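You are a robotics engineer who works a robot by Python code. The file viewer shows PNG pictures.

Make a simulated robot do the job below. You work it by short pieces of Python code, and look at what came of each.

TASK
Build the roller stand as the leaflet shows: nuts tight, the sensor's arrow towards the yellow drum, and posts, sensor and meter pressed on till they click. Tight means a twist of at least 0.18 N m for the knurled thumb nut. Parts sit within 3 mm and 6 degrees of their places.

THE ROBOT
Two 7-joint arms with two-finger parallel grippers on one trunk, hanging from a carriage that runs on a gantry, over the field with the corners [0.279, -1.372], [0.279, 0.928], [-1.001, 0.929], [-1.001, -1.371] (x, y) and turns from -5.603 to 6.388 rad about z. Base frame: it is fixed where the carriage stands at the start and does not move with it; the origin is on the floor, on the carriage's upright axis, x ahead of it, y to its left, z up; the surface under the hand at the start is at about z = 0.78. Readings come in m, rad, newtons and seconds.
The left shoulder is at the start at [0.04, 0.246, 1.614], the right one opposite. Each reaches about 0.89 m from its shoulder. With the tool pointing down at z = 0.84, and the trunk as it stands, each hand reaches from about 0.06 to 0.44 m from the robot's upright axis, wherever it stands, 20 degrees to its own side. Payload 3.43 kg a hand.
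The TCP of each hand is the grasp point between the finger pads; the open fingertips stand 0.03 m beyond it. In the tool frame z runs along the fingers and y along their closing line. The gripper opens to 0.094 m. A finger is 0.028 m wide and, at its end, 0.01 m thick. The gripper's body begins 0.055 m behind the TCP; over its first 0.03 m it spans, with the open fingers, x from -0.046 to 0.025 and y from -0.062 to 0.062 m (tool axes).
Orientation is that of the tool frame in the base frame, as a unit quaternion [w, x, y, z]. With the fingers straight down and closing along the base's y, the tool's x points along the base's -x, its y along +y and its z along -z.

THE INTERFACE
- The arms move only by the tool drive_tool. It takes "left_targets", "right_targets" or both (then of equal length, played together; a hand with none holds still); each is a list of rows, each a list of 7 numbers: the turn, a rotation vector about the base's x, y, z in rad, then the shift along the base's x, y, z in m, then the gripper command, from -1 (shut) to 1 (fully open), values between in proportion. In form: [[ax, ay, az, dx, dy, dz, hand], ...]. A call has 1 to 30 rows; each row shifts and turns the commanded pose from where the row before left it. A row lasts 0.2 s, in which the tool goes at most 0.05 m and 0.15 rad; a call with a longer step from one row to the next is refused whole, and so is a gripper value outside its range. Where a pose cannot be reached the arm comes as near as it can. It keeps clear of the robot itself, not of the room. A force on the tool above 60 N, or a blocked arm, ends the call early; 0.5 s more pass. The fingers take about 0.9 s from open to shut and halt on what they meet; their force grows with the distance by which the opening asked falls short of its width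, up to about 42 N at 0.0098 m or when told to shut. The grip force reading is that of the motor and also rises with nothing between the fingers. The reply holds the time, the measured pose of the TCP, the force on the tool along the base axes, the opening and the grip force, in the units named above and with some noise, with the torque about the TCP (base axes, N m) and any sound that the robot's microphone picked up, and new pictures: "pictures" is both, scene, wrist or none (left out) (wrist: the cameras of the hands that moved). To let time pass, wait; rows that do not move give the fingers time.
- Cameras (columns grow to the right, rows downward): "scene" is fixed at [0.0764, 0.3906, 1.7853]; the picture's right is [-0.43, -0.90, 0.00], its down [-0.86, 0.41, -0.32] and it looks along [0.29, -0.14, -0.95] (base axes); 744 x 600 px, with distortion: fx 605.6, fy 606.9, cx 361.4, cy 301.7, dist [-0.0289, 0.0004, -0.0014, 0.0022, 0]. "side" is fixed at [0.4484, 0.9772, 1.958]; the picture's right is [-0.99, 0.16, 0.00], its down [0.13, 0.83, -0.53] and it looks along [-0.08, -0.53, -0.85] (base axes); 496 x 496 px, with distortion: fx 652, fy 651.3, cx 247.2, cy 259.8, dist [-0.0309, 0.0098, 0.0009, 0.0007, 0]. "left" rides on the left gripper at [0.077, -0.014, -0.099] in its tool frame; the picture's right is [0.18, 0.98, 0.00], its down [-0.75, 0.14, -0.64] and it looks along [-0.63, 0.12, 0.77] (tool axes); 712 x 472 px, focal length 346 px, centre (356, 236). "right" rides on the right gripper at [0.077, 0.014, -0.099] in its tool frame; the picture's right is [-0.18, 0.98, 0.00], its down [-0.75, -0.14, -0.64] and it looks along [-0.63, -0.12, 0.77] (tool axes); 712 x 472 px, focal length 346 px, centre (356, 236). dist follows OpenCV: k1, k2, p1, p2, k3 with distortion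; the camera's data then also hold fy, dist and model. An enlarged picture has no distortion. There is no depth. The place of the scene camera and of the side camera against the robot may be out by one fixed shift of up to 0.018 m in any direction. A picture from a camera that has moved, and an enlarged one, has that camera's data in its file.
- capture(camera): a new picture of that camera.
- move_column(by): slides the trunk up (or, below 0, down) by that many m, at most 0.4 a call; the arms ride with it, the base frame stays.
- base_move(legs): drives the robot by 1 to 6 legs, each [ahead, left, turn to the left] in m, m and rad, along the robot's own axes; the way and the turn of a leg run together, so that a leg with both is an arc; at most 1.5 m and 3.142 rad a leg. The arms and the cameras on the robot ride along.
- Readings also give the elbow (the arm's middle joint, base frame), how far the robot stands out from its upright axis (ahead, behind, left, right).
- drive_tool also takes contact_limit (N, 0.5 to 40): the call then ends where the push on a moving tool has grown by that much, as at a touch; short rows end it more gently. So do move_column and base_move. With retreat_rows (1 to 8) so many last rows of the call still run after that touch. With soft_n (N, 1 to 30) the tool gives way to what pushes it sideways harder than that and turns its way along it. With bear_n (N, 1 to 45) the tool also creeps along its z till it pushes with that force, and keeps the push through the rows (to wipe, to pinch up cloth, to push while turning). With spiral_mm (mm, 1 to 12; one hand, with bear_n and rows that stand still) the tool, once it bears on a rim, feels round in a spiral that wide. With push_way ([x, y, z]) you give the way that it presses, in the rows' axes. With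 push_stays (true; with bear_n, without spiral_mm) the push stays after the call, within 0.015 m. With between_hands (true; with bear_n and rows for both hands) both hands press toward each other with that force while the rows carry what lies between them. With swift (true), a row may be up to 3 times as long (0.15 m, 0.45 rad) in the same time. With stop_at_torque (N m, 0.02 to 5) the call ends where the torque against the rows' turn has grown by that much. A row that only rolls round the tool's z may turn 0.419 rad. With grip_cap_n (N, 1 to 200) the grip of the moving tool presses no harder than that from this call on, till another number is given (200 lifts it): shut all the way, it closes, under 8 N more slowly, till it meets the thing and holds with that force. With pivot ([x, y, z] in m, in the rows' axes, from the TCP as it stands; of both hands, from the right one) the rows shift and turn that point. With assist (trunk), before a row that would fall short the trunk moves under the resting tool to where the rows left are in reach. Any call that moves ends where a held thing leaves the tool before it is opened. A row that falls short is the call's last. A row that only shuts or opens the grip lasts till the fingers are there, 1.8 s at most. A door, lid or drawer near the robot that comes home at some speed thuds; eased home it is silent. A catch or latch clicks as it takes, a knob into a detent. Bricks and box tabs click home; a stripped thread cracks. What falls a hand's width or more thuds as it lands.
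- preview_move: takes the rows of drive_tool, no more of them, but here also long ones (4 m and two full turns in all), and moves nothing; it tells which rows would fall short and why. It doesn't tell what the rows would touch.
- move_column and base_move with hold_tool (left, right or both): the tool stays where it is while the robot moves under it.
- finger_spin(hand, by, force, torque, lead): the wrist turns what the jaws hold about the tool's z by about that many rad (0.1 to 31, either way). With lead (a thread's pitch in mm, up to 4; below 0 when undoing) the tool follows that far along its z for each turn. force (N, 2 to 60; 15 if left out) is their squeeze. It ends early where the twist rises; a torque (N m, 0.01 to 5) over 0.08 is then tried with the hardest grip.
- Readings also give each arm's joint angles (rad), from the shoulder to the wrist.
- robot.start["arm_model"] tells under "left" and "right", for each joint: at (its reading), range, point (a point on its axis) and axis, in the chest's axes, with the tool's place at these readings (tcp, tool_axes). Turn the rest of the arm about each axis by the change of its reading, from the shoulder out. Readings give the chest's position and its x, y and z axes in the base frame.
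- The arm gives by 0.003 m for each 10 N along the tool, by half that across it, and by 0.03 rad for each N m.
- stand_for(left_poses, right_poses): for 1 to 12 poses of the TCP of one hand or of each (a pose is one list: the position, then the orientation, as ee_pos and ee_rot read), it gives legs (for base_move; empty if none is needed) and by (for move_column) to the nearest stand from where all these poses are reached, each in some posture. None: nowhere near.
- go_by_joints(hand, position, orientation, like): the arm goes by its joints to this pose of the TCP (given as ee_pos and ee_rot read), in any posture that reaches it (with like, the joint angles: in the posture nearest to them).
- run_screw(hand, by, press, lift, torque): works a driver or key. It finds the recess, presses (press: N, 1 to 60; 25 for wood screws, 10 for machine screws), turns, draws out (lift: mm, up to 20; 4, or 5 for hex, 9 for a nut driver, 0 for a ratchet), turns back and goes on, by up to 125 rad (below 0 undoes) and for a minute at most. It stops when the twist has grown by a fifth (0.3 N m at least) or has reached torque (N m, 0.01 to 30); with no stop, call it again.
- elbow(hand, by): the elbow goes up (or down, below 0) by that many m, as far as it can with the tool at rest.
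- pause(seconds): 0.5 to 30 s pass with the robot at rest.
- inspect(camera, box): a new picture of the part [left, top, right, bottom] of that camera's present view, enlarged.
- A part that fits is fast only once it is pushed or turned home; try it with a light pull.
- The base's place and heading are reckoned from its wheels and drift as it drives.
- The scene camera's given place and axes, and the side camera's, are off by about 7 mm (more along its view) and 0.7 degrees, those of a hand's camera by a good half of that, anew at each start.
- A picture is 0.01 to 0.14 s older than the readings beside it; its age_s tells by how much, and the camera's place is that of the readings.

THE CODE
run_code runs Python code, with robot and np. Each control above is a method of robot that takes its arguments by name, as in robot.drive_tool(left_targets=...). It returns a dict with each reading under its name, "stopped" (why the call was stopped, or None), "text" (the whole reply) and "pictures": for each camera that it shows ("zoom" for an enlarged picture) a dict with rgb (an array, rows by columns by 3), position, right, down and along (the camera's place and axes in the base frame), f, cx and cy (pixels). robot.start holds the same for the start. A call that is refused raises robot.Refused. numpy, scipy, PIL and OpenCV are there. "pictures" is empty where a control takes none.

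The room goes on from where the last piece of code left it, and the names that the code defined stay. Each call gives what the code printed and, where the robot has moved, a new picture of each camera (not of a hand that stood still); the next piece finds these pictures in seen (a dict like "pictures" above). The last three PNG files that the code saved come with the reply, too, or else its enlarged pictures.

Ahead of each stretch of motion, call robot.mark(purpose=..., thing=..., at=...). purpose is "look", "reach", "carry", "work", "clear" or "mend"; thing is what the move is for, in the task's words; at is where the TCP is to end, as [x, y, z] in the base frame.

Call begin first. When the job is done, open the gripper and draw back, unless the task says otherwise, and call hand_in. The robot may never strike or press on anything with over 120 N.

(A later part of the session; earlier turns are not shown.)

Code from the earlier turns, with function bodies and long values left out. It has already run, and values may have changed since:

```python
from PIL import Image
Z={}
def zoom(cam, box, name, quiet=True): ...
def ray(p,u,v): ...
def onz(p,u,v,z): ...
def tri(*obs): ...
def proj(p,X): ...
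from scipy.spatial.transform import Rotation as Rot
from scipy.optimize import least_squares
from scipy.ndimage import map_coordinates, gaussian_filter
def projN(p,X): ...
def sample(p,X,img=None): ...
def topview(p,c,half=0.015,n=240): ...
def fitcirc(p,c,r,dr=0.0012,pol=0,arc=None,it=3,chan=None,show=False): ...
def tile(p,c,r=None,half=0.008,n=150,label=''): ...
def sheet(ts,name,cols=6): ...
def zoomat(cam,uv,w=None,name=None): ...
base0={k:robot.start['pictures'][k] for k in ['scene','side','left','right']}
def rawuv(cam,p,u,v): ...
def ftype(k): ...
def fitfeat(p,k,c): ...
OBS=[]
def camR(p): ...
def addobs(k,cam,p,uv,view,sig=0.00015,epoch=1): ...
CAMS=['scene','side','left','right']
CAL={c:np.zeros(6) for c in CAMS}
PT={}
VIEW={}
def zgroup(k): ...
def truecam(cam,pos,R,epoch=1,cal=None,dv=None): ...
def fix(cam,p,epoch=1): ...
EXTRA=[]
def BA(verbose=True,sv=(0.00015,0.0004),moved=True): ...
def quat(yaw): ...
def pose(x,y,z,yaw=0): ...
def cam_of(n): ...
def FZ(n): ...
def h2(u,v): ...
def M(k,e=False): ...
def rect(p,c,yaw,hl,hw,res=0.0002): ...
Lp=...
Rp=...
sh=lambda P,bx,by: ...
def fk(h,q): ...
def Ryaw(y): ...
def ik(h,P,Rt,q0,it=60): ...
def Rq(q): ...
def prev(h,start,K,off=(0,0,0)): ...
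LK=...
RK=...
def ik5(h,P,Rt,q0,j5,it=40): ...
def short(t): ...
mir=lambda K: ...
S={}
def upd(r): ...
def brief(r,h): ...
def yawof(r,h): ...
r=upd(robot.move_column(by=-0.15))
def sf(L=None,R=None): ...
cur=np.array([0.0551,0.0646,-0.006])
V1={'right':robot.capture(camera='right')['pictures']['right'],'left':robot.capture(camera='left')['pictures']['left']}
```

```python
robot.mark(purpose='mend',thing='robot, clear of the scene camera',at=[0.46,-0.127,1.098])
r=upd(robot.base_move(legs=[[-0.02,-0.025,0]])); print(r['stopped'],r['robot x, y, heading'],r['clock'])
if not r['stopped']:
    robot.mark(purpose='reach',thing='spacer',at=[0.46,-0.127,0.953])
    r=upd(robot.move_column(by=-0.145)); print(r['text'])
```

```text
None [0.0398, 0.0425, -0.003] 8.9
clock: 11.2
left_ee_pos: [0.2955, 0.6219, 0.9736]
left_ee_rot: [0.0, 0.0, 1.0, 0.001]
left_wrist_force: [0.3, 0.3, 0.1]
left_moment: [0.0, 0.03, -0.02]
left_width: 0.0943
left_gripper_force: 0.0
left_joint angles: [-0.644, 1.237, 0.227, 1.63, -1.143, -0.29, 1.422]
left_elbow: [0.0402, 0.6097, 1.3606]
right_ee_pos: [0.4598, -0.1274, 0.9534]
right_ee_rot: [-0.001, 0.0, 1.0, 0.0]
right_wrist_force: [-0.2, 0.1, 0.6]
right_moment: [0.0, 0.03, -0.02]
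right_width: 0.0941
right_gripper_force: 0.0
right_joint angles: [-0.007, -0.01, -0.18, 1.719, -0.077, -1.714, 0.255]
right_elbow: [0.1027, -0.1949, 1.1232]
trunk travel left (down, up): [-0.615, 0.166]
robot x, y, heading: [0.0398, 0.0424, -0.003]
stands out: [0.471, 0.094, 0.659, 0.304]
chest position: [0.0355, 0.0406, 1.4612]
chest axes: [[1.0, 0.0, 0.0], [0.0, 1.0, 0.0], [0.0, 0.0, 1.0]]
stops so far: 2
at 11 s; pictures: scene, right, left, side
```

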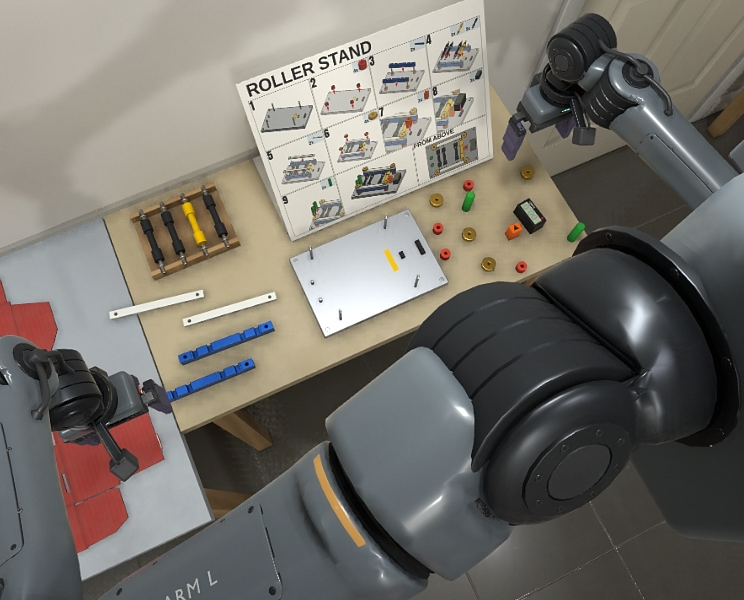

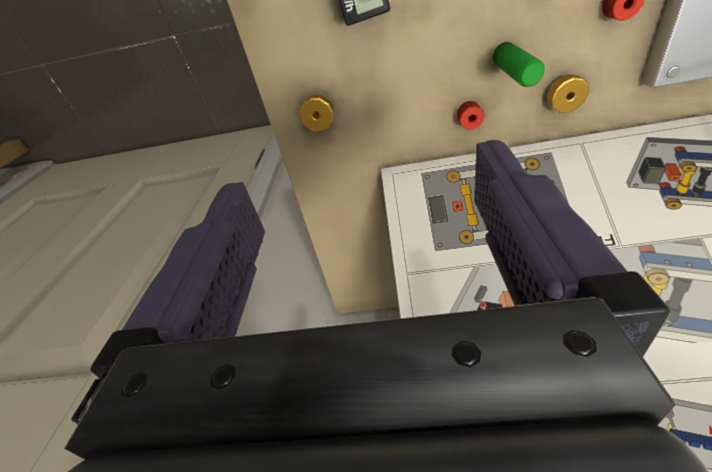

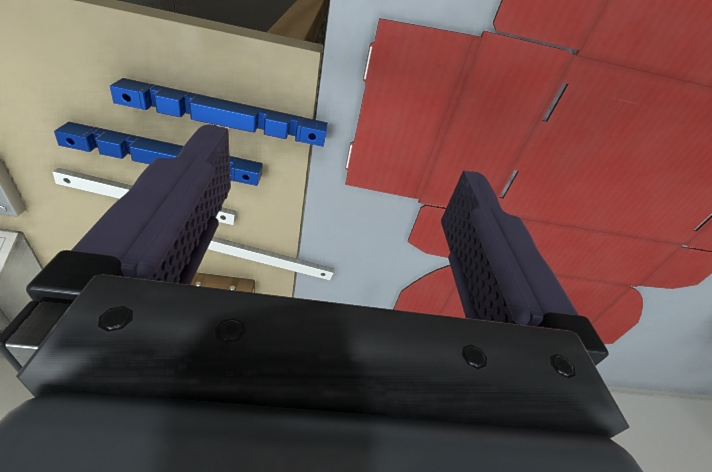

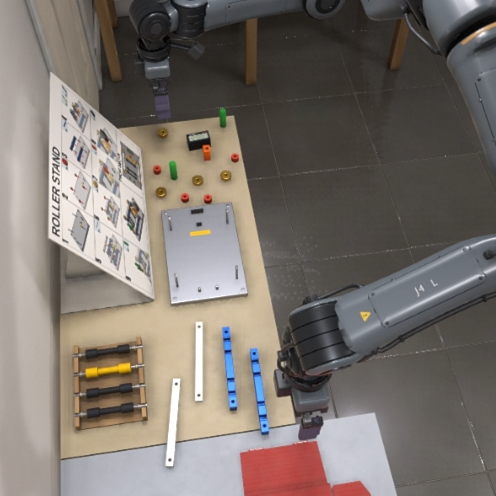

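```python
RAD={'sp':0.0089,'scr':0.004,'s':0.003,'r':0.0033,'nut':0.0122,'stud':0.0015,'pin':0.0015}
SIG={'sp':0.00012,'scr':0.00025,'s':0.00012,'r':0.00015,'nut':0.0004,'stud':0.0002,'pin':0.0002}
def grab(cam,X,r,full=None,epoch=1):
    """enlargement around the 3D point X"""
    full=full or robot.capture(camera=cam)['pictures'][cam]
    q=fix(cam,full,epoch); uv=proj(q,X); H,W=full['rgb'].shape[:2]
    dist=(X-q['position'])@q['along']
    if dist<0.02: return None
    rp=r*q['f']/dist
    if not(rp*0.8<uv[0]<W-rp*0.8 and rp*0.8<uv[1]<H-rp*0.8): return None
    w=min(W,max(W/6,(2*rp*2.0+20)*W/H))
    return zoomat(cam,uv,w)
def findc(q,X,r,search=0.004):
    """coarse search for a circle by gradient votes"""
    n=161; half=r+search+0.001; t=topview(q,X,half,n).astype(float); t=gaussian_filter(t,(1,1,0))
    gy,gx=np.gradient(t,axis=(0,1)); px=2*half/(n-1); th=np.linspace(0,2*np.pi,48,endpoint=False)
    m=int(search/px); a=np.arange(-m,m+1); A,B=np.meshgrid(a,a,indexing='ij'); sc=0
    for t_ in th:
        i=np.round((n-1)/2+A+np.sin(t_)*r/px).astype(int); j=np.round((n-1)/2+B+np.cos(t_)*r/px).astype(int)
        sc=sc+np.sqrt(np.linalg.norm(gy[i,j]*np.sin(t_)+gx[i,j]*np.cos(t_),axis=-1))
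    i,j=np.unravel_index(gaussian_filter(sc,1).argmax(),sc.shape)
    return X+np.array([-a[i]*px,-a[j]*px,0])
CAND={}
def look(cam,view,keys,epoch=1,search=0.004,name='t1',ts=None):
    full=robot.capture(camera=cam)['pictures'][cam]; own=ts is None; ts=[] if own else ts
    for k in keys:
        t=ftype(k); X=PT[k]; p=grab(cam,X,RAD[t],full,epoch)
        if p is None: continue
        q=fix(cam,p,epoch); c=findc(q,X,RAD[t],search) if search else X
        c,r,e=fitfeat(q,k,c) if t not in('stud','pin') else fitcirc(q,c,0.0015,0.0005)
        CAND[view,k]=(cam,p,proj(q,c),epoch,c,q)
        print(view,k,'d',((c-X)[:2]*1e3).round(2),'dia %.1f e %.2f'%(r*2e3,e))
        ts.append(tile(q,c,r,half=max(r*1.5,0.005),n=160,label=view+' '+k))
    if own and ts: sheet(ts,name,min(6,len(ts)))
    return ts
def accept(view,keys,sig=None):
    for k in keys:
        cam,p,uv,ep,c,q=CAND[view,k]; addobs(k,cam,p,uv,view,sig=sig or SIG[ftype(k)],epoch=ep)
ts=[]
look('right','R1',['nut1','nut2','sp1','sp2','scrFR'],0,ts=ts)
look('left','L1',['r1a','r1b','r2a','r2b','s1a','s2a','s2b'],0,ts=ts)
sheet(ts,'t1',6)
robot.mark(purpose='reach',thing='spacer',at=[0.46,-0.127,0.953])
r=upd(robot.base_move(legs=[[0.135,0.16,0]],hold_tool='right')); print(r['text'])
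```

```text
R1 nut1 d [-0.24  1.28] dia 24.5 e 0.10
R1 nut2 d [-0.32  0.08] dia 24.3 e 0.12
R1 sp1 d [-0.44  0.46] dia 17.7 e 0.02
R1 scrFR d [-0.19 -0.08] dia 8.2 e 0.07
L1 r1a d [ 0.41 -0.52] dia 6.2 e 0.05
L1 r1b d [ 0.31 -0.58] dia 6.3 e 0.08
L1 r2a d [ 0.22 -0.46] dia 6.7 e 0.03
L1 r2b d [ 0.34 -0.58] dia 6.4 e 0.06
L1 s1a d [ 0.33 -0.52] dia 6.1 e 0.03
L1 s2a d [ 0.25 -0.52] dia 6.1 e 0.03
L1 s2b d [ 0.2 -0.5] dia 6.1 e 0.05
clock: 16.2
left_ee_pos: [0.432, 0.7852, 0.9737]
left_ee_rot: [0.0, 0.0, 1.0, 0.001]
left_wrist_force: [-0.6, -0.8, 0.4]
left_moment: [0.04, 0.02, 0.01]
left_width: 0.0943
left_gripper_force: 0.0
left_joint angles: [-0.637, 1.237, 0.222, 1.63, -1.143, -0.29, 1.424]
left_elbow: [0.1736, 0.7754, 1.3606]
right_ee_pos: [0.4598, -0.1226, 0.9537]
right_ee_rot: [-0.001, 0.0, 1.0, 0.0]
right_wrist_force: [-1.2, -0.1, -0.1]
right_moment: [-0.02, 0.0, 0.01]
right_width: 0.0941
right_gripper_force: 0.1
right_joint angles: [-0.363, -0.155, 0.347, 2.066, -0.154, -1.676, -0.227]
right_elbow: [0.1175, 0.0008, 1.1365]
trunk travel left (down, up): [-0.615, 0.166]
robot x, y, heading: [0.1716, 0.2036, -0.004]
stands out: [0.335, 0.123, 0.658, 0.389]
chest position: [0.1715, 0.2033, 1.4607]
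chest axes: [[1.0, 0.0007, -0.0002], [-0.0007, 1.0, -0.0001], [0.0002, 0.0001, 1.0]]
stops so far: 2
at 16 s; pictures: scene, right, left, side, t1.png
```

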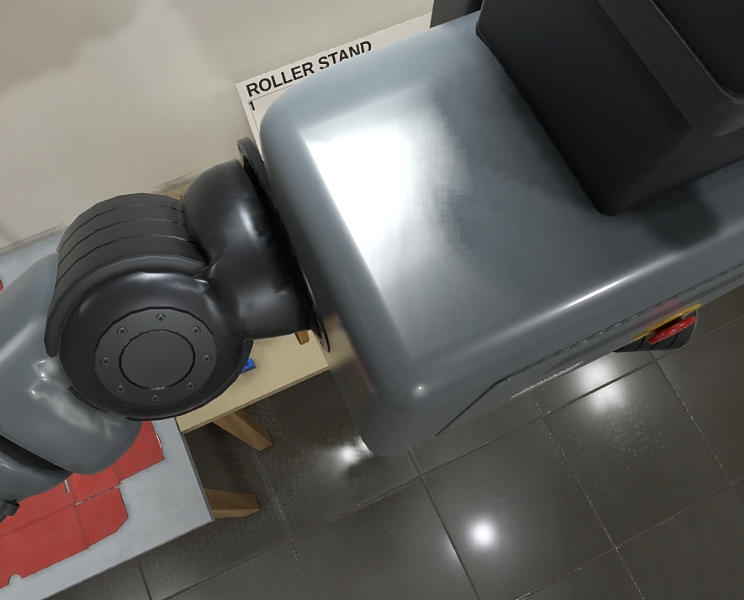

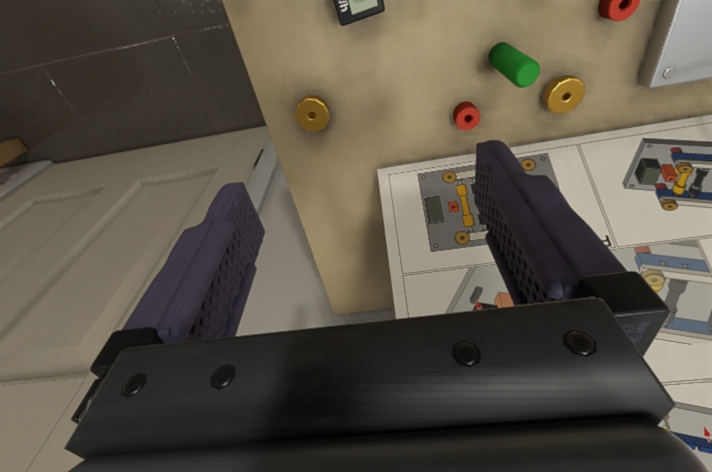

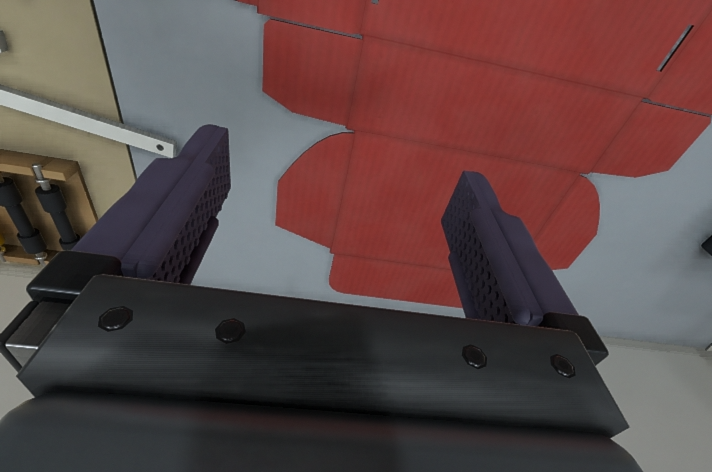

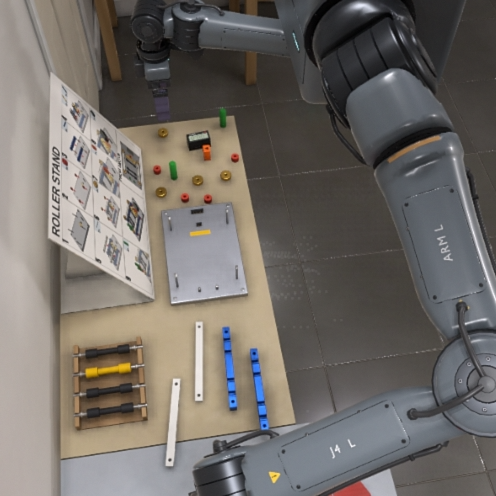

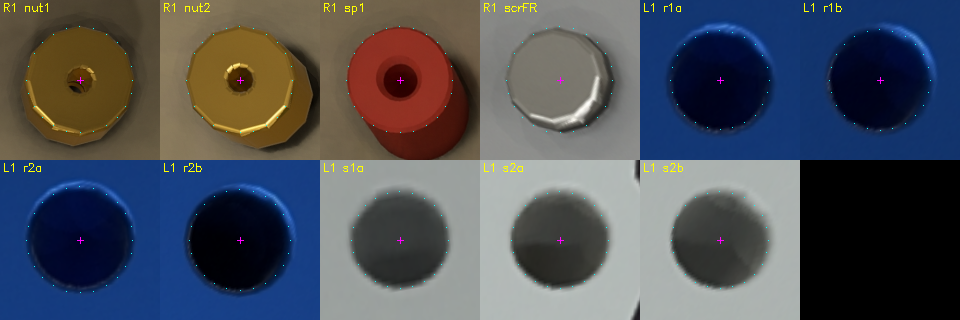

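```python
accept('R1',['nut1','nut2','sp1','scrFR']); accept('L1',['r1a','r1b','r2a','r2b','s1a','s2a','s2b'])
ts=[]
look('right','R2',['nut1','nut2','sp1','sp2','scrFR'],1,ts=ts); look('left','L2',['s1a'],1,ts=ts)
accept('R2',['nut1','nut2','sp1','scrFR']); accept('L2',['s1a'])
BA(['sp','stud'],sv=(0.0003,0.0005))
zoom('right',[190,170,310,250],'rf_open_a'); zoom('right',[450,128,570,208],'rf_open_b')
zoom('left',[150,112,270,192],'lf_open_a'); zoom('left',[415,158,535,238],'lf_open_b')
FING={'r_open':dict(S),'l_open':dict(S)}
Image.fromarray(np.vstack([np.hstack([Z['rf_open_a']['rgb'],Z['rf_open_b']['rgb']]),np.hstack([Z['lf_open_a']['rgb'],Z['lf_open_b']['rgb']])])).point(lambda v:min(255,v*1.8)).save('t1.png')
```

```text
R2 nut1 d [0.87 0.69] dia 24.6 e 0.11
R2 nut2 d [0.77 0.28] dia 24.3 e 0.09
R2 sp1 d [0.69 0.46] dia 17.8 e 0.02
R2 scrFR d [0.78 0.33] dia 8.2 e 0.08
L2 s1a d [1.73 1.05] dia 6.1 e 0.03
cost 16.8 n 85 rms mm 0.079
scene [ 5.   9.  -9.1  5.1 10.5 -9.4] +- [3.1 3.1 2.6 2.3 2.2 2.1]
side [ 2.7 -7.3  0.9  4.   1.3 -3. ] +- [3.5 3.3 3.  1.9 2.2 2. ]
left [  2.    3.2   2.2 -11.3   8.   -2.5] +- [2.3 2.3 2.2 1.9 1.9 2.3]
right [-2.6 -2.1 -0.6  4.7  0.6 -1.4] +- [2.4 2.3 2.2 3.  3.3 2.4]
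base [ 1.   0.7  0.1 -0.5] +- [0.5 0.7 0.4 1.3]
  sp1 [ 0.4933 -0.0451  0.7961] [2.3 2.3 2.2]
  sp2 [0.4378 0.048  0.7961] [2.2 2.2 2.2]
  sp3 [0.3871 0.0592 0.7961] [2.2 2.2 2.2]
  sp4 [ 0.3081 -0.0531  0.7961] [2.3 2.3 2.2]
  studFL [0.4776 0.2805 0.8475] [2.2 2.2 2.2]
  studFR [0.477  0.1369 0.8476] [2.2 2.2 2.2]
  studNL [0.3537 0.2809 0.8476] [2.1 2.2 2.2]
  studNR [0.3532 0.1372 0.8475] [2.2 2.2 2.2]
at 16 s; pictures: lf_open_a.png, lf_open_b.png, t1.png
```

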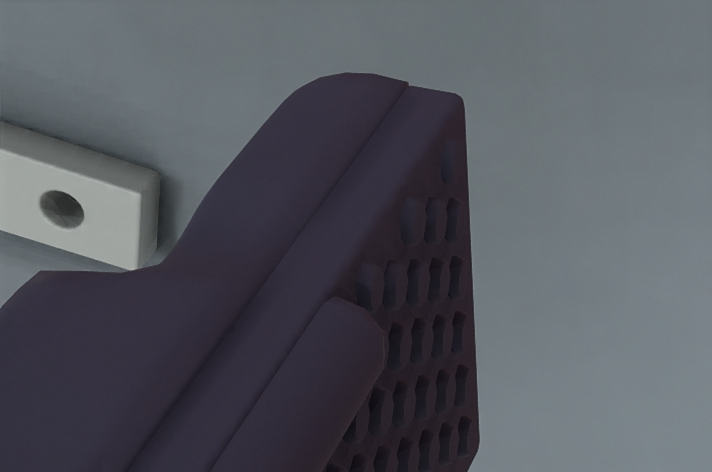

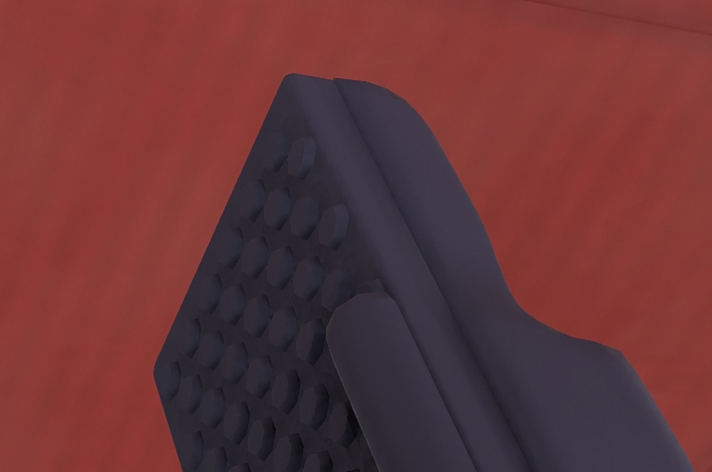

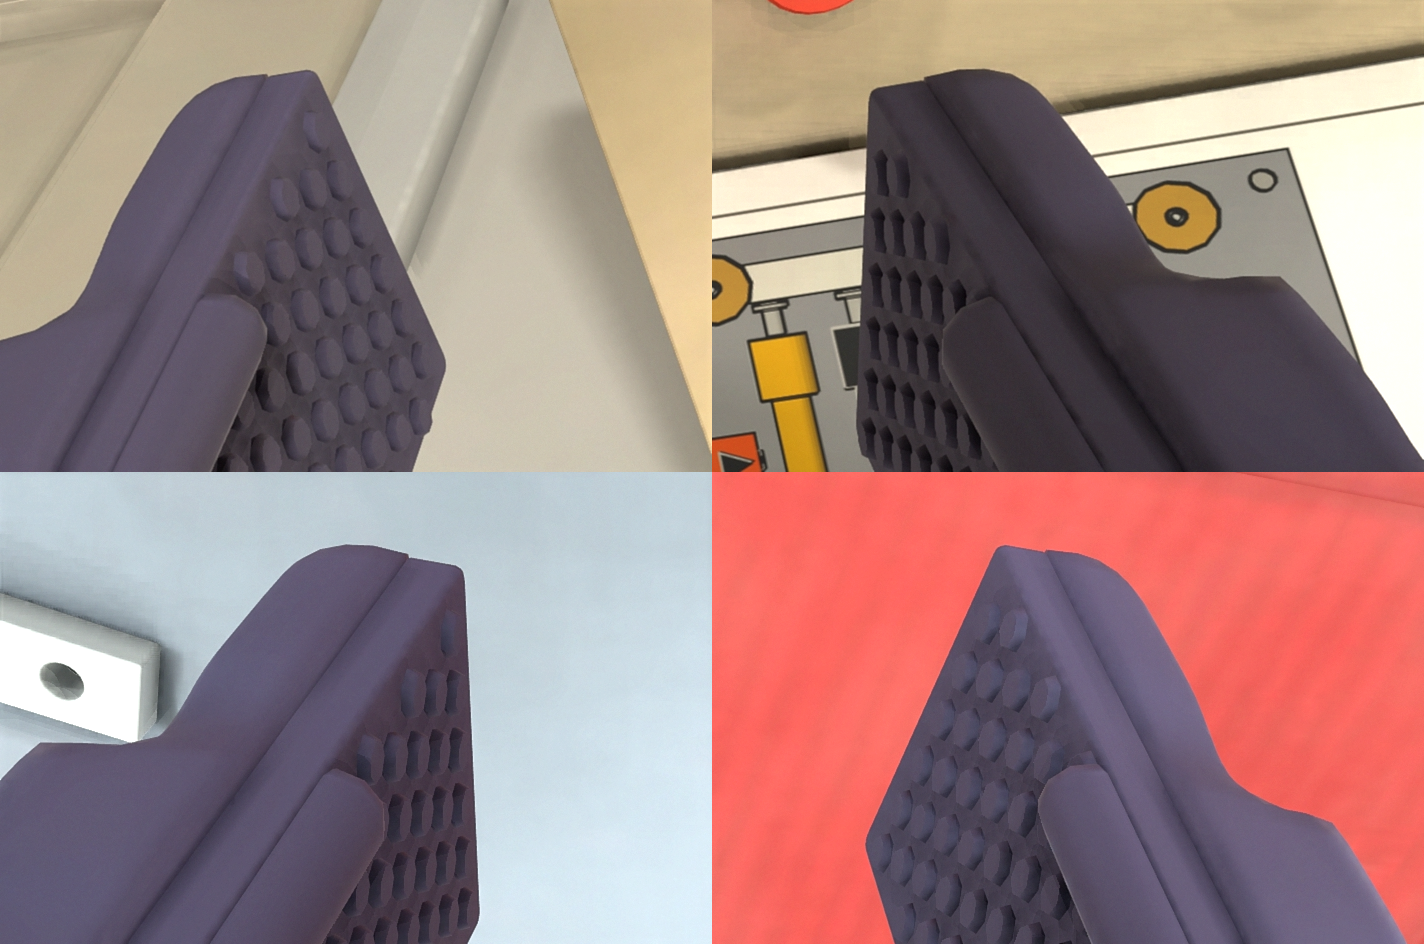

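```python
import inspect as _i
FOBS=[]
def toolcam(p,st,h):
    Rt=Rq(st[h+'_ee_rot']).as_matrix(); return Rt.T@(np.array(p['position'])-np.array(st[h+'_ee_pos'])), Rt.T@camR(p)
def tool_of(h,p):
    """tool pose (position, axes) that goes with a hand picture"""
    R=camR(p)@MOUNT[h][1].T; return np.array(p['position'])-R@MOUNT[h][0], R
for h,n in(('right','rf_open_a'),('left','lf_open_a')): print(h,*toolcam(Z[n],S,h)); print(*toolcam(robot.start['pictures'][h],robot.start,h))
```

```text
right [ 0.0757  0.0153 -0.0985] [[-0.1841 -0.7522 -0.6327]
 [ 0.9829 -0.14   -0.1195]
 [ 0.0013 -0.6439  0.7651]]
[ 0.0777  0.0142 -0.0986] [[-0.1851 -0.7517 -0.633 ]
 [ 0.9827 -0.1413 -0.1195]
 [ 0.0004 -0.6442  0.7649]]
left [ 0.0769 -0.0146 -0.0995] [[ 0.1859 -0.7539 -0.6301]
 [ 0.9826  0.1434  0.1182]
 [ 0.0013 -0.6411  0.7674]]
[ 0.0786 -0.0131 -0.0995] [[ 0.184  -0.7542 -0.6303]
 [ 0.9829  0.1429  0.1159]
 [ 0.0027 -0.6409  0.7676]]
at 16 s; pictures: none, as the robot has not moved
```

```python
r=upd(robot.pause(seconds=0.5))
for h in('right','left'):
    p=robot.capture(camera=h)['pictures'][h]; print(h,r[h+'_ee_pos'],r[h+'_ee_rot'],p['position'],Z[h[0]+'f_open_a']['position']); print(*toolcam(p,r,h))
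print(r['robot x, y, heading'],r['chest position'],r['chest axes'])
```

```text
right [0.4601, -0.1224, 0.9537] [-0.001, 0.0, 1.0, 0.0] [ 0.3846 -0.107   1.0523] [ 0.3843 -0.1073  1.0524]
[ 0.0757  0.0154 -0.0984] [[-0.1843 -0.7521 -0.6328]
 [ 0.9829 -0.1402 -0.1196]
 [ 0.0012 -0.644   0.765 ]]
left [0.4323, 0.7854, 0.9738] [0.0, 0.0, 1.0, 0.001] [0.3554 0.7706 1.0734] [0.3551 0.7704 1.0732]
[ 0.0769 -0.0146 -0.0996] [[ 0.1858 -0.7537 -0.6304]
 [ 0.9826  0.1433  0.1183]
 [ 0.0011 -0.6414  0.7672]]
[0.1717, 0.2036, -0.004] [0.1717, 0.2034, 1.4607] [[1.0, 0.0007, 0.0], [-0.0007, 1.0, 0.0], [0.0, 0.0, 1.0]]
at 17 s; pictures: scene, side
```

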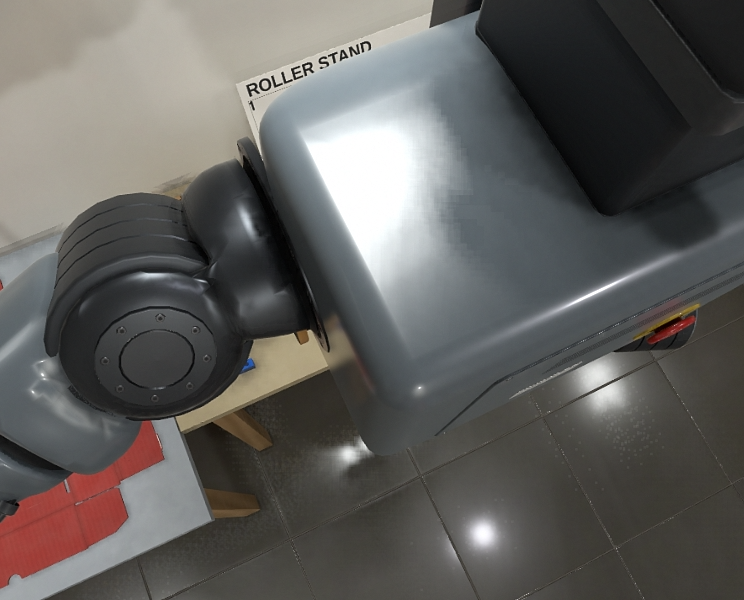

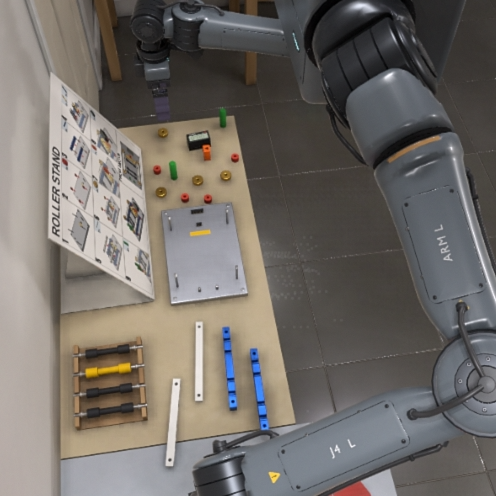

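```python
L=[('start','right',robot.start['pictures']['right'],robot.start['right_ee_pos']),('V1','right',V1['right'],[0.4798,-0.1026,1.0985]),('R1','right',CAND['R1','sp1'][1],[0.4598,-0.1274,0.9534]),('R2','right',CAND['R2','sp1'][1],[0.4598,-0.1226,0.9537]),
('start','left',robot.start['pictures']['left'],robot.start['left_ee_pos']),('V1','left',V1['left'],[0.3163,0.6471,1.118]),('L1','left',CAND['L1','r1a'][1],[0.2955,0.6219,0.9736]),('L2','left',CAND['L2','s1a'][1],[0.432,0.7852,0.9737])]
for n,h,p,t in L: print(n,h,((p['position']-np.array(t))*1e3).round(1),p['right'],p['along'])
for h in('left','right'):
    for st in(robot.start,S):
        p,R,_,_=fk(h,st[h+'_joint angles']); C=np.array(st['chest axes']).T
        print(h,'fk-reading',((C@p+st['chest position']-np.array(st[h+'_ee_pos']))*1e3).round(1))
```

```text
start right [-77.5  14.2  98.8] [ 0.1851  0.9827 -0.0008] [ 0.6315 -0.1195 -0.7661]
V1 right [-78.1  15.9  99.3] [ 0.1834  0.983  -0.0002] [ 0.6309 -0.1179 -0.7668]
R1 right [-76.6  16.5  98.4] [0.1851 0.9827 0.0015] [ 0.6308 -0.1178 -0.767 ]
R2 right [-75.5  15.3  98.7] [ 0.1841  0.9829 -0.0017] [ 0.6312 -0.1195 -0.7664]
start left [-78.6 -13.3  99.5] [-0.184   0.9829 -0.0007] [ 0.6304  0.1174 -0.7674]
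V1 left [-78.6 -15.  100.9] [-0.1832  0.9831  0.0001] [ 0.6306  0.1176 -0.7671]
L1 left [-77.9 -14.2 100.7] [-0.184   0.9829 -0.0005] [ 0.6308  0.1177 -0.7669]
L2 left [-76.9 -14.8  99.5] [-0.1858  0.9826  0.0007] [ 0.6301  0.1198 -0.7672]
left fk-reading [ 0.7  1.7 -1. ]
left fk-reading [ 0.3 -1.5 -1.4]
right fk-reading [ 0.1  1.  -0.6]
right fk-reading [-0.2 -1.  -2.1]
at 17 s; pictures: none, as the robot has not moved
```

```python
def orth(R): U,_,V=np.linalg.svd(R); return U@V
_r=np.array([-0.1845,0.9828,0.0]); _a=np.array([-0.6315,-0.1187,0.7662]); Rr=orth(np.stack([_r,np.cross(_a,_r),_a],1))
_r=np.array([0.1845,0.9828,0.0]); _a=np.array([-0.6315,0.1187,0.7662]); Rl=orth(np.stack([_r,np.cross(_a,_r),_a],1))
MOUNT={'right':(np.array([0.077,0.0144,-0.099]),Rr),'left':(np.array([0.077,-0.0144,-0.099]),Rl)}
def mount(h,cal=None):
    q=(cal or CAL)[h]; P,R=MOUNT[h]; return P+R@q[:3],R@Rot.from_rotvec(q[3:]).as_matrix()
FOBS=[]
def addf(h,p,u,v,sx,sy,w,sig=0.00015): FOBS.append((h,np.array([(u-p['cx'])/p['f'],(v-p['cy'])/p['f']]),sx,sy,w,sig))
addf('right',Z['rf_open_a'],314,69,1,-1,0.0941); addf('right',Z['rf_open_a'],447,363,-1,-1,0.0941,0.0003); addf('right',Z['rf_open_b'],159,88,1,1,0.0941); addf('right',Z['rf_open_b'],145,452,-1,1,0.0941,0.0003)
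addf('left',Z['lf_open_a'],464,96,1,-1,0.0943); addf('left',Z['lf_open_a'],480,446,-1,-1,0.0943,0.0003); addf('left',Z['lf_open_b'],288,71,1,1,0.0943); addf('left',Z['lf_open_b'],153,372,-1,1,0.0943,0.0003)
def fres(cal,pts):
    a,e,_=pts['xfing']; out=[(a-0.0135)/0.002,e/0.0004,_/0.001]; Ms={h:mount(h,cal) for h in('left','right')}
    for h,xy,sx,sy,w,sig in FOBS:
        P,R=Ms[h]; d=R.T@(np.array([sx*a,sy*(w/2+e),0.03])-P); out+=list((d[:2]-xy*d[2])/sig)
    return np.array(out)
EXTRA[:]=[fres]; PT['xfing']=np.array([0.0135,0,0])
src=open('/dev/null').read()
def BA(verbose=True,sv=(0.0007,0.0013)):
    keys=sorted({o['k'] for o in OBS})+['xfing']; views=sorted({o['view'] for o in OBS if o['cam'] in('left','right')})
    for k in keys:
        if k not in PT:
            A=np.eye(3)*1e-6; b=A@np.array([0.4,0.2,0.8])
            for o in OBS:
                if o['k']==k:
                    P,Rt=truecam(o['cam'],o['pos'],o['R'],o['epoch']); d=Rt@np.r_[o['xy'],1]; d/=np.linalg.norm(d); M_=np.eye(3)-np.outer(d,d); A+=M_; b+=M_@P
            PT[k]=np.linalg.solve(A,b)
    x0=np.r_[np.concatenate([CAL[c] for c in CAMS]),CAL['base'],np.concatenate([PT[k] for k in keys]),np.concatenate([VIEW.get(v,np.zeros(6)) for v in views])]
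    nk=len(keys); ki=np.array([keys.index(o['k']) for o in OBS]); ci=np.array([CAMS.index(o['cam']) for o in OBS])
    vi=np.array([views.index(o['view']) if o['view'] in views else len(views) for o in OBS]); e0=np.array([o['epoch']==0 and o['cam'] in('left','right') for o in OBS])
    POS=np.array([o['pos'] for o in OBS]); RR=np.array([o['R'] for o in OBS]); XY=np.array([o['xy'] for o in OBS]); SG=np.array([o['sig'] for o in OBS])
    groups={}
    for i,k in enumerate(keys):
        if zgroup(k): groups.setdefault(zgroup(k),[]).append(i)
    def unpack(x):
        cal={c:x[6*i:6*i+6] for i,c in enumerate(CAMS)}; cal['base']=x[24:28]
        return cal,x[28:28+3*nk].reshape(-1,3),x[28+3*nk:].reshape(-1,6)
    def ores(x):
        cal,X,V=unpack(x); Q=x[:24].reshape(4,6); V=np.vstack([V,np.zeros(6)])
        P=POS+np.einsum('nij,nj->ni',RR,Q[ci,:3])+V[vi,:3]
        Rt=Rot.from_rotvec(V[:,3:]).as_matrix()[vi]@RR@Rot.from_rotvec(Q[:,3:]).as_matrix()[ci]
        b=cal['base']; Rz=Rot.from_rotvec([0,0,b[3]]).as_matrix(); P[e0]=P[e0]@Rz.T+b[:3]; Rt[e0]=Rz@Rt[e0]
        d=np.einsum('nji,nj->ni',Rt,X[ki]-P)
        return d[:,:2]-XY*d[:,2:]
    def f(x):
        cal,X,V=unpack(x); e=ores(x)/SG[:,None]; e=e/np.sqrt(np.sqrt(1+(e**2).sum(1,keepdims=True)/6))
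        r=[e.ravel()]
        for c in CAMS:
            s=(0.012,0.01) if c in('scene','side') else (0.003,0.006)
            r+= [cal[c][:3]/s[0],cal[c][3:]/s[1]]
        r.append(cal['base']/np.array([0.002,0.002,0.0003,0.002]))
        r+=[(V[:,:3]/sv[0]).ravel(),(V[:,3:]/sv[1]).ravel()]
        for g,ii in groups.items(): r.append((X[ii,2]-X[ii,2].mean())/0.00015)
        pts=dict(zip(keys,X))
        for g in EXTRA: r.append(np.atleast_1d(g(cal,pts)))
        return np.concatenate(r)
    res=least_squares(f,x0,x_scale=1e-3,method='lm',xtol=1e-6,ftol=1e-6)
    cal,X,V=unpack(res.x); CAL.update(cal); PT.update(zip(keys,X)); VIEW.update(zip(views,V))
    sd=np.sqrt(np.diag(np.linalg.pinv(res.jac.T@res.jac))); cs,Xs,_=unpack(sd); e=ores(res.x)*1e3
    if verbose:
        print('cost',round(res.cost,1),'n',len(OBS),'rms mm',np.sqrt((e**2).mean()).round(3))
        for c in ['left','right']: print(c,(cal[c]*1e3).round(1),'+-',(cs[c]*1e3).round(1))
        for i,k in enumerate(keys):
            if verbose is True or any(k.startswith(v) for v in verbose): print(' ',k,X[i],(Xs[i]*1e3).round(1))
        for o,ee in zip(OBS,e):
            if np.linalg.norm(ee)>3*o['sig']*1e3: print('  outlier',o['k'],o['view'],ee.round(2))
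        for v,vv in zip(views,V):
            if abs(vv[:3]).max()>2*sv[0] or abs(vv[3:]).max()>2*sv[1]: print('  view',v,(vv*1e3).round(2))
BA(['sp','stud','xf','s1','r1']); print(fres(CAL,PT).round(1)); print(M('se_botNL'),M('me_botNL'),M('s2_botNa'),M('y_NL'))

# ---- motion helpers: CMD is my book of the commanded pose
CMD={}
def sync(h,r=None):
    r=r or S; CMD[h]=dict(p=np.array(r[h+'_ee_pos'],float),yaw=np.radians(yawof(r,h)),g=CMD.get(h,{}).get('g',1.0))
def gw(w): return float(np.clip(2*w/0.0942-1,-1,1))
def plan(h,W,v=0.04,vw=0.14,rc=0.03,vend=None):
    """W: waypoints (x,y,z,yaw deg or None,opening or None). Rounded corners, eased ends."""
    c=CMD[h]; K=[np.r_[c['p'],c['yaw'],c['g']]]
    for w in W:
        w=list(w)+[None]*(5-len(w))
        K.append(np.r_[w[:3],K[-1][3] if w[3] is None else np.radians(w[3]),K[-1][4] if w[4] is None else (gw(w[4]) if w[4]>=0 else -1)])
    K=np.array(K,float); D=[K[0]]
    for i in range(1,len(K)-1):
        la=np.linalg.norm(K[i,:3]-K[i-1,:3]); lb=np.linalg.norm(K[i+1,:3]-K[i,:3]); d=min(rc,0.5*la,0.5*lb)
        A=K[i]+(K[i-1]-K[i])*(d/max(la,1e-9)); B=K[i]+(K[i+1]-K[i])*(d/max(lb,1e-9))
        D+=[(1-t)**2*A+2*t*(1-t)*K[i]+t*t*B for t in np.linspace(0,1,12)]
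    D=np.array(D+[K[-1]]); dd=np.diff(D,axis=0)
    s=np.r_[0,np.cumsum(np.maximum(np.linalg.norm(dd[:,:3],axis=1)/v,abs(dd[:,3])/vw)+1e-9)]; T=s[-1]
    n=1
    while True:
        wts=np.ones(n)
        if n>2: wts[0]=0.5; wts[-1]=0.35
        if n>4: wts[1]=0.85; wts[-2]=0.7
        if wts.sum()>=T: break
        n+=1
    t=np.r_[0,np.cumsum(wts)]/wts.sum()*T
    P=np.stack([np.interp(t,s,D[:,j]) for j in range(5)],1); d=np.diff(P,axis=0)
    return [[0.0,0.0,float(a[3]),*map(float,a[:3]),float(np.clip(b[4],-1,1))] for a,b in zip(d,P[1:])]
def run(rows,show=True,**kw):
    """rows: {hand: rows}"""
    n=max(len(x) for x in rows.values())
    for h in rows: rows[h]=rows[h]+[[0.0]*6+[rows[h][-1][6]]]*(n-len(rows[h]))
    for i in range(0,n,30):
        r=upd(robot.drive_tool(**{h+'_targets':x[i:i+30] for h,x in rows.items()},**kw))
        for h,x in rows.items():
            a=np.array(x[i:i+30]); c=CMD[h]; c['p']=c['p']+a[:,3:6].sum(0); c['yaw']+=a[:,2].sum(); c['g']=a[-1,6]
            if r['stopped'] or kw.get('bear_n') or kw.get('soft_n'):
                y=c['yaw']; sync(h,r); CMD[h]['yaw']+=2*np.pi*round((y-CMD[h]['yaw'])/2/np.pi)
            if show: brief(r,h)
        known=('clock','left_','right_','trunk','robot x','stands','chest','stops so')
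        ex=[l for l in r['text'].split('\n') if not l.startswith(known)]
        if ex: print('   >>',' | '.join(ex))
        if r['stopped']: break
    return r
def go(h,W,v=0.04,vw=0.14,rc=0.03,hold=0,check=True,**kw):
    rows=plan(h,W,v,vw,rc)
    if check and len(rows)<=30:
        t=robot.preview_move(**{h+'_targets':rows})['text']
        if 'every row is in reach' not in t: raise RuntimeError(t)
    rows+= [[0.0]*6+[rows[-1][6]]]*hold
    return run({h:rows},**kw)
def grip(h,w,**kw): return run({h:[[0.0]*6+[gw(w) if w>=0 else -1.0]]},**kw)
sync('left'); sync('right'); print(CMD)
print(np.array(plan('right',[(0.492,-0.05,0.91,0,0.045),(0.492,-0.046,0.85,0,0.04)])))
```

```text
cost 27.3 n 85 rms mm 0.076
left [  3.1  -0.6   3.  -10.9  10.2  -4.1] +- [0.3 0.4 1.1 2.2 1.6 1.2]
right [-2.1 -3.2  3.   7.4  1.  -5.7] +- [0.5 0.6 1.1 3.9 3.3 1.5]
  r1a [0.3993 0.5462 0.7984] [1.  0.7 1.3]
  r1b [0.3918 0.4023 0.7984] [0.9 0.7 1.2]
  s1a [0.5258 0.6328 0.7863] [1.1 0.7 1.3]
  s1b [0.5004 0.4908 0.7863] [1.  0.7 1.3]
  sp1 [ 0.4937 -0.0452  0.7919] [1.1 0.8 1.3]
  sp2 [0.4378 0.0478 0.792 ] [1.  0.8 1.3]
  sp3 [0.3869 0.0588 0.792 ] [1.  0.8 1.3]
  sp4 [ 0.3082 -0.054   0.792 ] [1.  0.9 1.3]
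  studFL [0.4768 0.2809 0.8435] [1.  0.8 1.3]
  studFR [0.4767 0.137  0.8435] [1.  0.8 1.3]
  studNL [0.3527 0.2808 0.8435] [0.9 0.8 1.3]
  studNR [0.3527 0.1369 0.8435] [1.  0.8 1.3]
  xfing [0.0138 0.0002 0.    ] [0.1 0.3 1. ]
[ 0.1  0.6  0.  -0.1 -0.1  0.3  1.4 -0.   1.1 -0.2 -3.3  0.2 -1.   0.   1.1  0.1  0.2 -0.5  0.5]
[ 0.3653 -0.0618  0.7789] [ 0.3592 -0.1047  0.7788] [0.4551 0.5317 0.7791] [0.3929 0.1587 0.7925]
{'left': {'p': array([0.4323, 0.7854, 0.9738]), 'yaw': np.float64(-0.0), 'g': 1.0}, 'right': {'p': array([ 0.4601, -0.1224,  0.9537]), 'yaw': np.float64(-0.0), 'g': 1.0}}
[[ 0.      0.      0.      0.0058  0.0133 -0.008   0.8088]
 [ 0.      0.      0.      0.0099  0.0225 -0.0136  0.4837]
 [ 0.      0.      0.      0.011   0.0253 -0.018   0.1169]
 [ 0.      0.      0.      0.005   0.0129 -0.0294 -0.0871]
 [ 0.      0.      0.      0.0001  0.0017 -0.0231 -0.1303]
 [ 0.      0.      0.      0.      0.0008 -0.0116 -0.1507]]
at 17 s; pictures: none, as the robot has not moved
```

```python
ZT=0.7793
x,y,_=PT['sp1']
robot.mark(purpose='reach',thing='spacer',at=[x,y,ZT+0.033])
r=go('right',[(x,y-0.003,0.905,0,0.04),(x,y,0.84,0,0.036)])
look('right','R3',['sp1','nut2','nut1','scrFR'])
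```

```text
right pos [ 0.4937 -0.0455  0.84  ] yaw -0.00 w 0.0403 gF 0.0 F [-0.6, -0.2, 0.4]  M [-0.01, -0.01, -0.01] stop None t 18.7
   >> right joints allow a turn about the tool's z of: [1.745, -5.061]
R3 sp1 d [-0.46 -0.74] dia 17.8 e 0.02
R3 nut2 d [-0.59 -1.2 ] dia 24.4 e 0.11
R3 nut1 d [-0.24  0.72] dia 24.7 e 0.14
R3 scrFR d [-0.15 -0.55] dia 7.1 e 0.07
at 19 s; pictures: scene, right, side, t1.png
```

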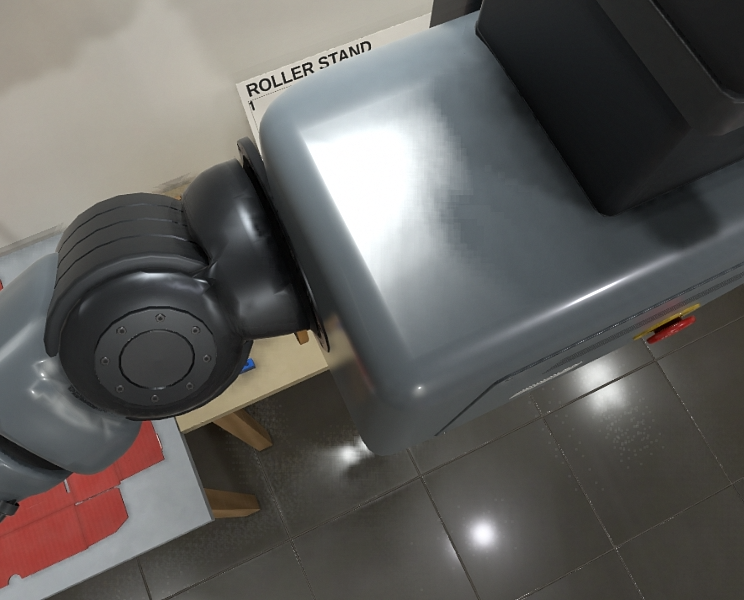

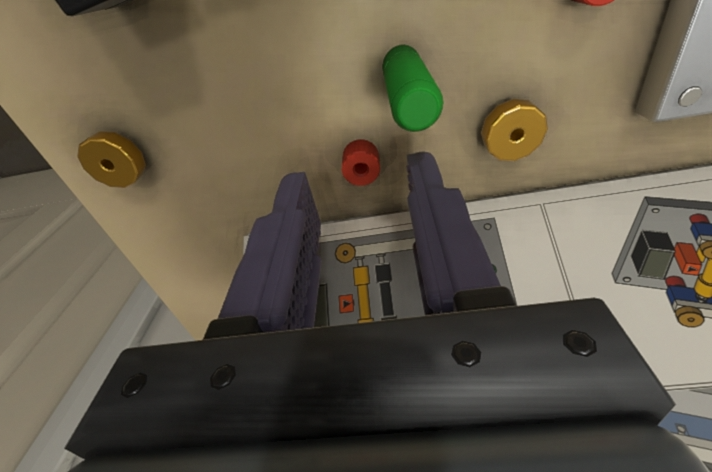

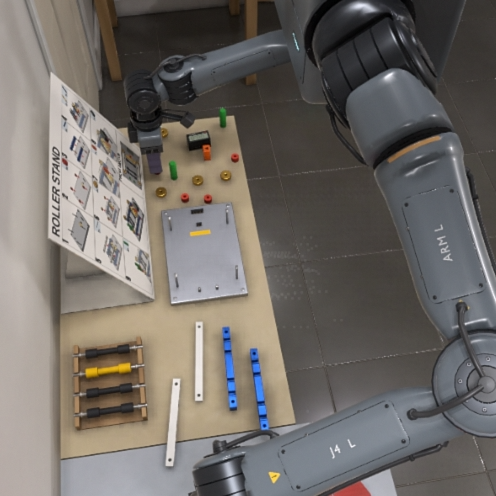

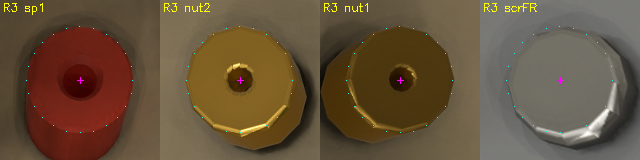

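```python
accept('R3',['sp1']); accept('R3',['nut1','nut2','scrFR'],0.0005)
BA(['sp1','xf'])
def vcam(h,view,p):
    P,Rt=truecam(h,np.array(p['position']),camR(p),1,dv=VIEW.get(view)); q=dict(p); q['position']=P; q['right'],q['down'],q['along']=Rt.T; return q
def vtool(h,view,p=None):
    p=p or robot.capture(camera=h)['pictures'][h]; q=vcam(h,view,p); P,R=mount(h); Rt=camR(q)@R.T
    return q['position']-Rt@P,Rt
def tilt(Rt): return (Rt[:2,2]*1e3).round(1), round(float(np.degrees(np.arctan2(-Rt[0,1],Rt[1,1]))),2)
OFF={}
def fixoff(h,view):
    T,Rt=vtool(h,view); tip=T+Rt[:,2]*0.03; OFF[h]=tip+[0,0,0.03]-CMD[h]['p']
    print('true tcp',T,'tilt mrad, yaw',*tilt(Rt),'off mm',(OFF[h]*1e3).round(2)); return T,Rt
fixoff('right','R3')
t=np.r_[PT['sp1'][:2],ZT+0.033]-OFF['right']
r=go('right',[t],v=0.02)
r=grip('right',-1,grip_cap_n=20)
p=zoomat('right',(362,205),200,'r_hold1')
```

```text
cost 29.3 n 89 rms mm 0.095
left [  3.1  -0.6   3.  -10.7  10.4  -3.9] +- [0.3 0.4 1.1 2.2 1.6 1.1]
right [-1.6 -3.2  3.   7.6 -1.8 -6.6] +- [0.5 0.5 1.1 3.5 2.8 1.4]
  sp1 [ 0.4937 -0.0458  0.7914] [0.9 0.6 1.2]
  xfing [0.0138 0.0002 0.    ] [0.1 0.3 1. ]
true tcp [ 0.4951 -0.0463  0.8394] tilt mrad, yaw [-3.3  2.6] 0.02 off mm [ 1.29 -0.94 -0.63]
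right pos [ 0.4927 -0.0452  0.8127] yaw -0.00 w 0.0362 gF 0.1 F [-0.5, -0.7, 0.1]  M [-0.04, -0.03, 0.02] stop None t 19.5
   >> right joints allow a turn about the tool's z of: [1.396, -5.585]
right pos [ 0.4926 -0.0456  0.8125] yaw -0.00 w 0.0166 gF 20.6 F [-0.2, 0.5, 0.2] [0.1, -0.1, 0.13] M [-0.01, -0.02, -0.02] stop None t 21.3
   >> right joints allow a turn about the tool's z of: [1.396, -5.585]
at 21 s; pictures: scene, right, side, r_hold1.png
```

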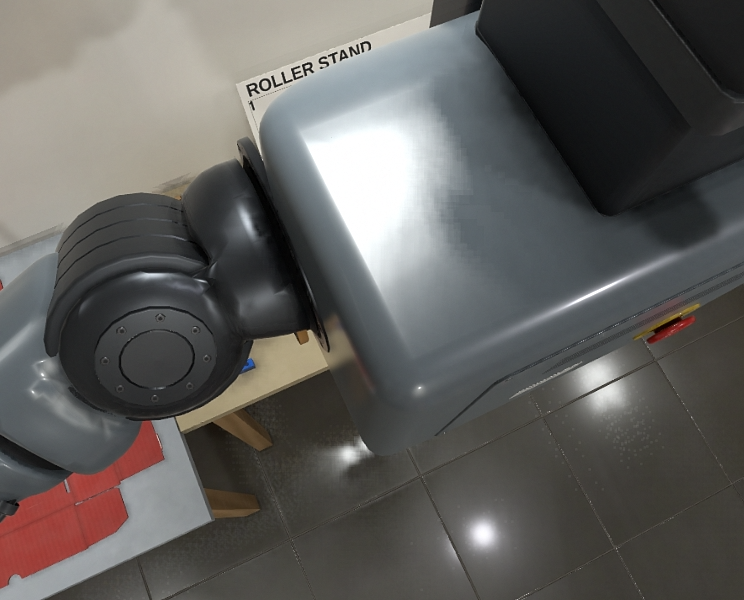

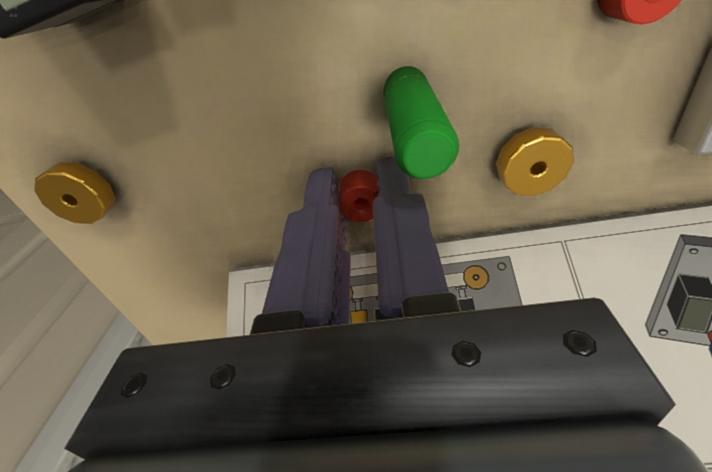

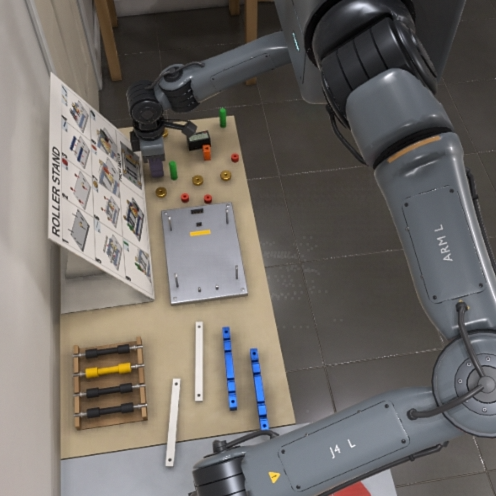

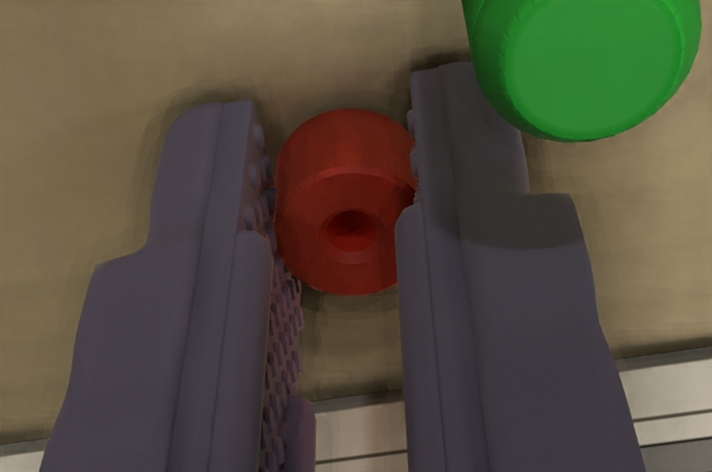

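```python
addf('right',Z['r_hold1'],252.5,100,1,-1,0.0166); addf('right',Z['r_hold1'],411,71,1,1,0.0166)
def fres(cal,pts):
    a,e,_=pts['xfing']; out=[(a-0.0135)/0.002,e/0.002,_/0.001]; Ms={h:mount(h,cal) for h in('left','right')}
    for h,xy,sx,sy,w,sig in FOBS:
        P,R=Ms[h]; d=R.T@(np.array([sx*a,sy*(w/2+e),0.03])-P); out+=list((d[:2]-xy*d[2])/sig)
    return np.array(out)
EXTRA[:]=[fres]
look('right','R4',['nut1','nut2'],name='t2'); accept('R4',['nut1','nut2'],0.0005)
BA(['sp1','xf','stud']); print(fres(CAL,PT).round(1))
FL=np.diag([-1.,1,-1])
def tv(h,p):
    """hand picture with its camera given in hand axes (as the base's at yaw 0, origin at the TCP)"""
    P,R=mount(h); q=dict(p); q['position']=FL@P; q['right'],q['down'],q['along']=(FL@R).T; return q
def bright(t,g=2.0): return (t.astype(float)*g).clip(0,255).astype(np.uint8)
p=zoomat('right',(360,197)); q=tv('right',p)
T,Rt=vtool('right','R4'); print(T,tilt(Rt))
z=PT['sp1'][2]-T[2]
c,rr,e=fitcirc(q,[0,0,z],0.0089,0.0012); print(c,rr,e)
c2,r2,e=fitcirc(q,c,0.004,0.0005); print(c2,r2,e)
sheet([bright(tile(q,c,[rr],half=0.013,n=400)),bright(tile(q,c2,[r2],half=0.013,n=400))],'t1',2)
```

```text
R4 nut1 d [-1.21  0.29] dia 25.0 e 0.15
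R4 nut2 d [-1.4  -1.17] dia 24.3 e 0.11
cost 31.1 n 91 rms mm 0.095
left [  3.1  -0.2   1.  -10.5  10.5  -3.6] +- [0.3 0.3 0.5 2.2 1.6 1.1]
right [-1.5 -2.7  1.   8.8 -2.6 -6.6] +- [0.4 0.5 0.5 3.3 2.5 1.4]
  sp1 [ 0.4924 -0.0459  0.793 ] [0.6 0.5 0.7]
  studFL [0.4757 0.2803 0.8445] [0.6 0.5 0.8]
  studFR [0.4755 0.1363 0.8446] [0.6 0.6 0.8]
  studNL [0.3515 0.2803 0.8446] [0.6 0.6 0.8]
  studNR [0.3514 0.1363 0.8445] [0.6 0.6 0.8]
  xfing [0.0139 0.0009 0.    ] [0.1 0.1 1. ]
[ 0.2  0.5  0.   0.  -0.3  0.5  1.3  0.   0.9  0.  -3.3  0.  -0.9 -0.   1.2  0.2  0.1 -0.4  0.4 -0.3 -0.9  0.   1.3]
[ 0.4931 -0.0453  0.8125] (array([-2.9,  1. ]), -0.06)
[-0.0003 -0.0003 -0.0195] 0.00856936166396243 0.10415548028017574
[-0.0002 -0.     -0.0195] 0.003876748189816161 0.0428791822088292
at 21 s; pictures: t2.png, t1.png
```

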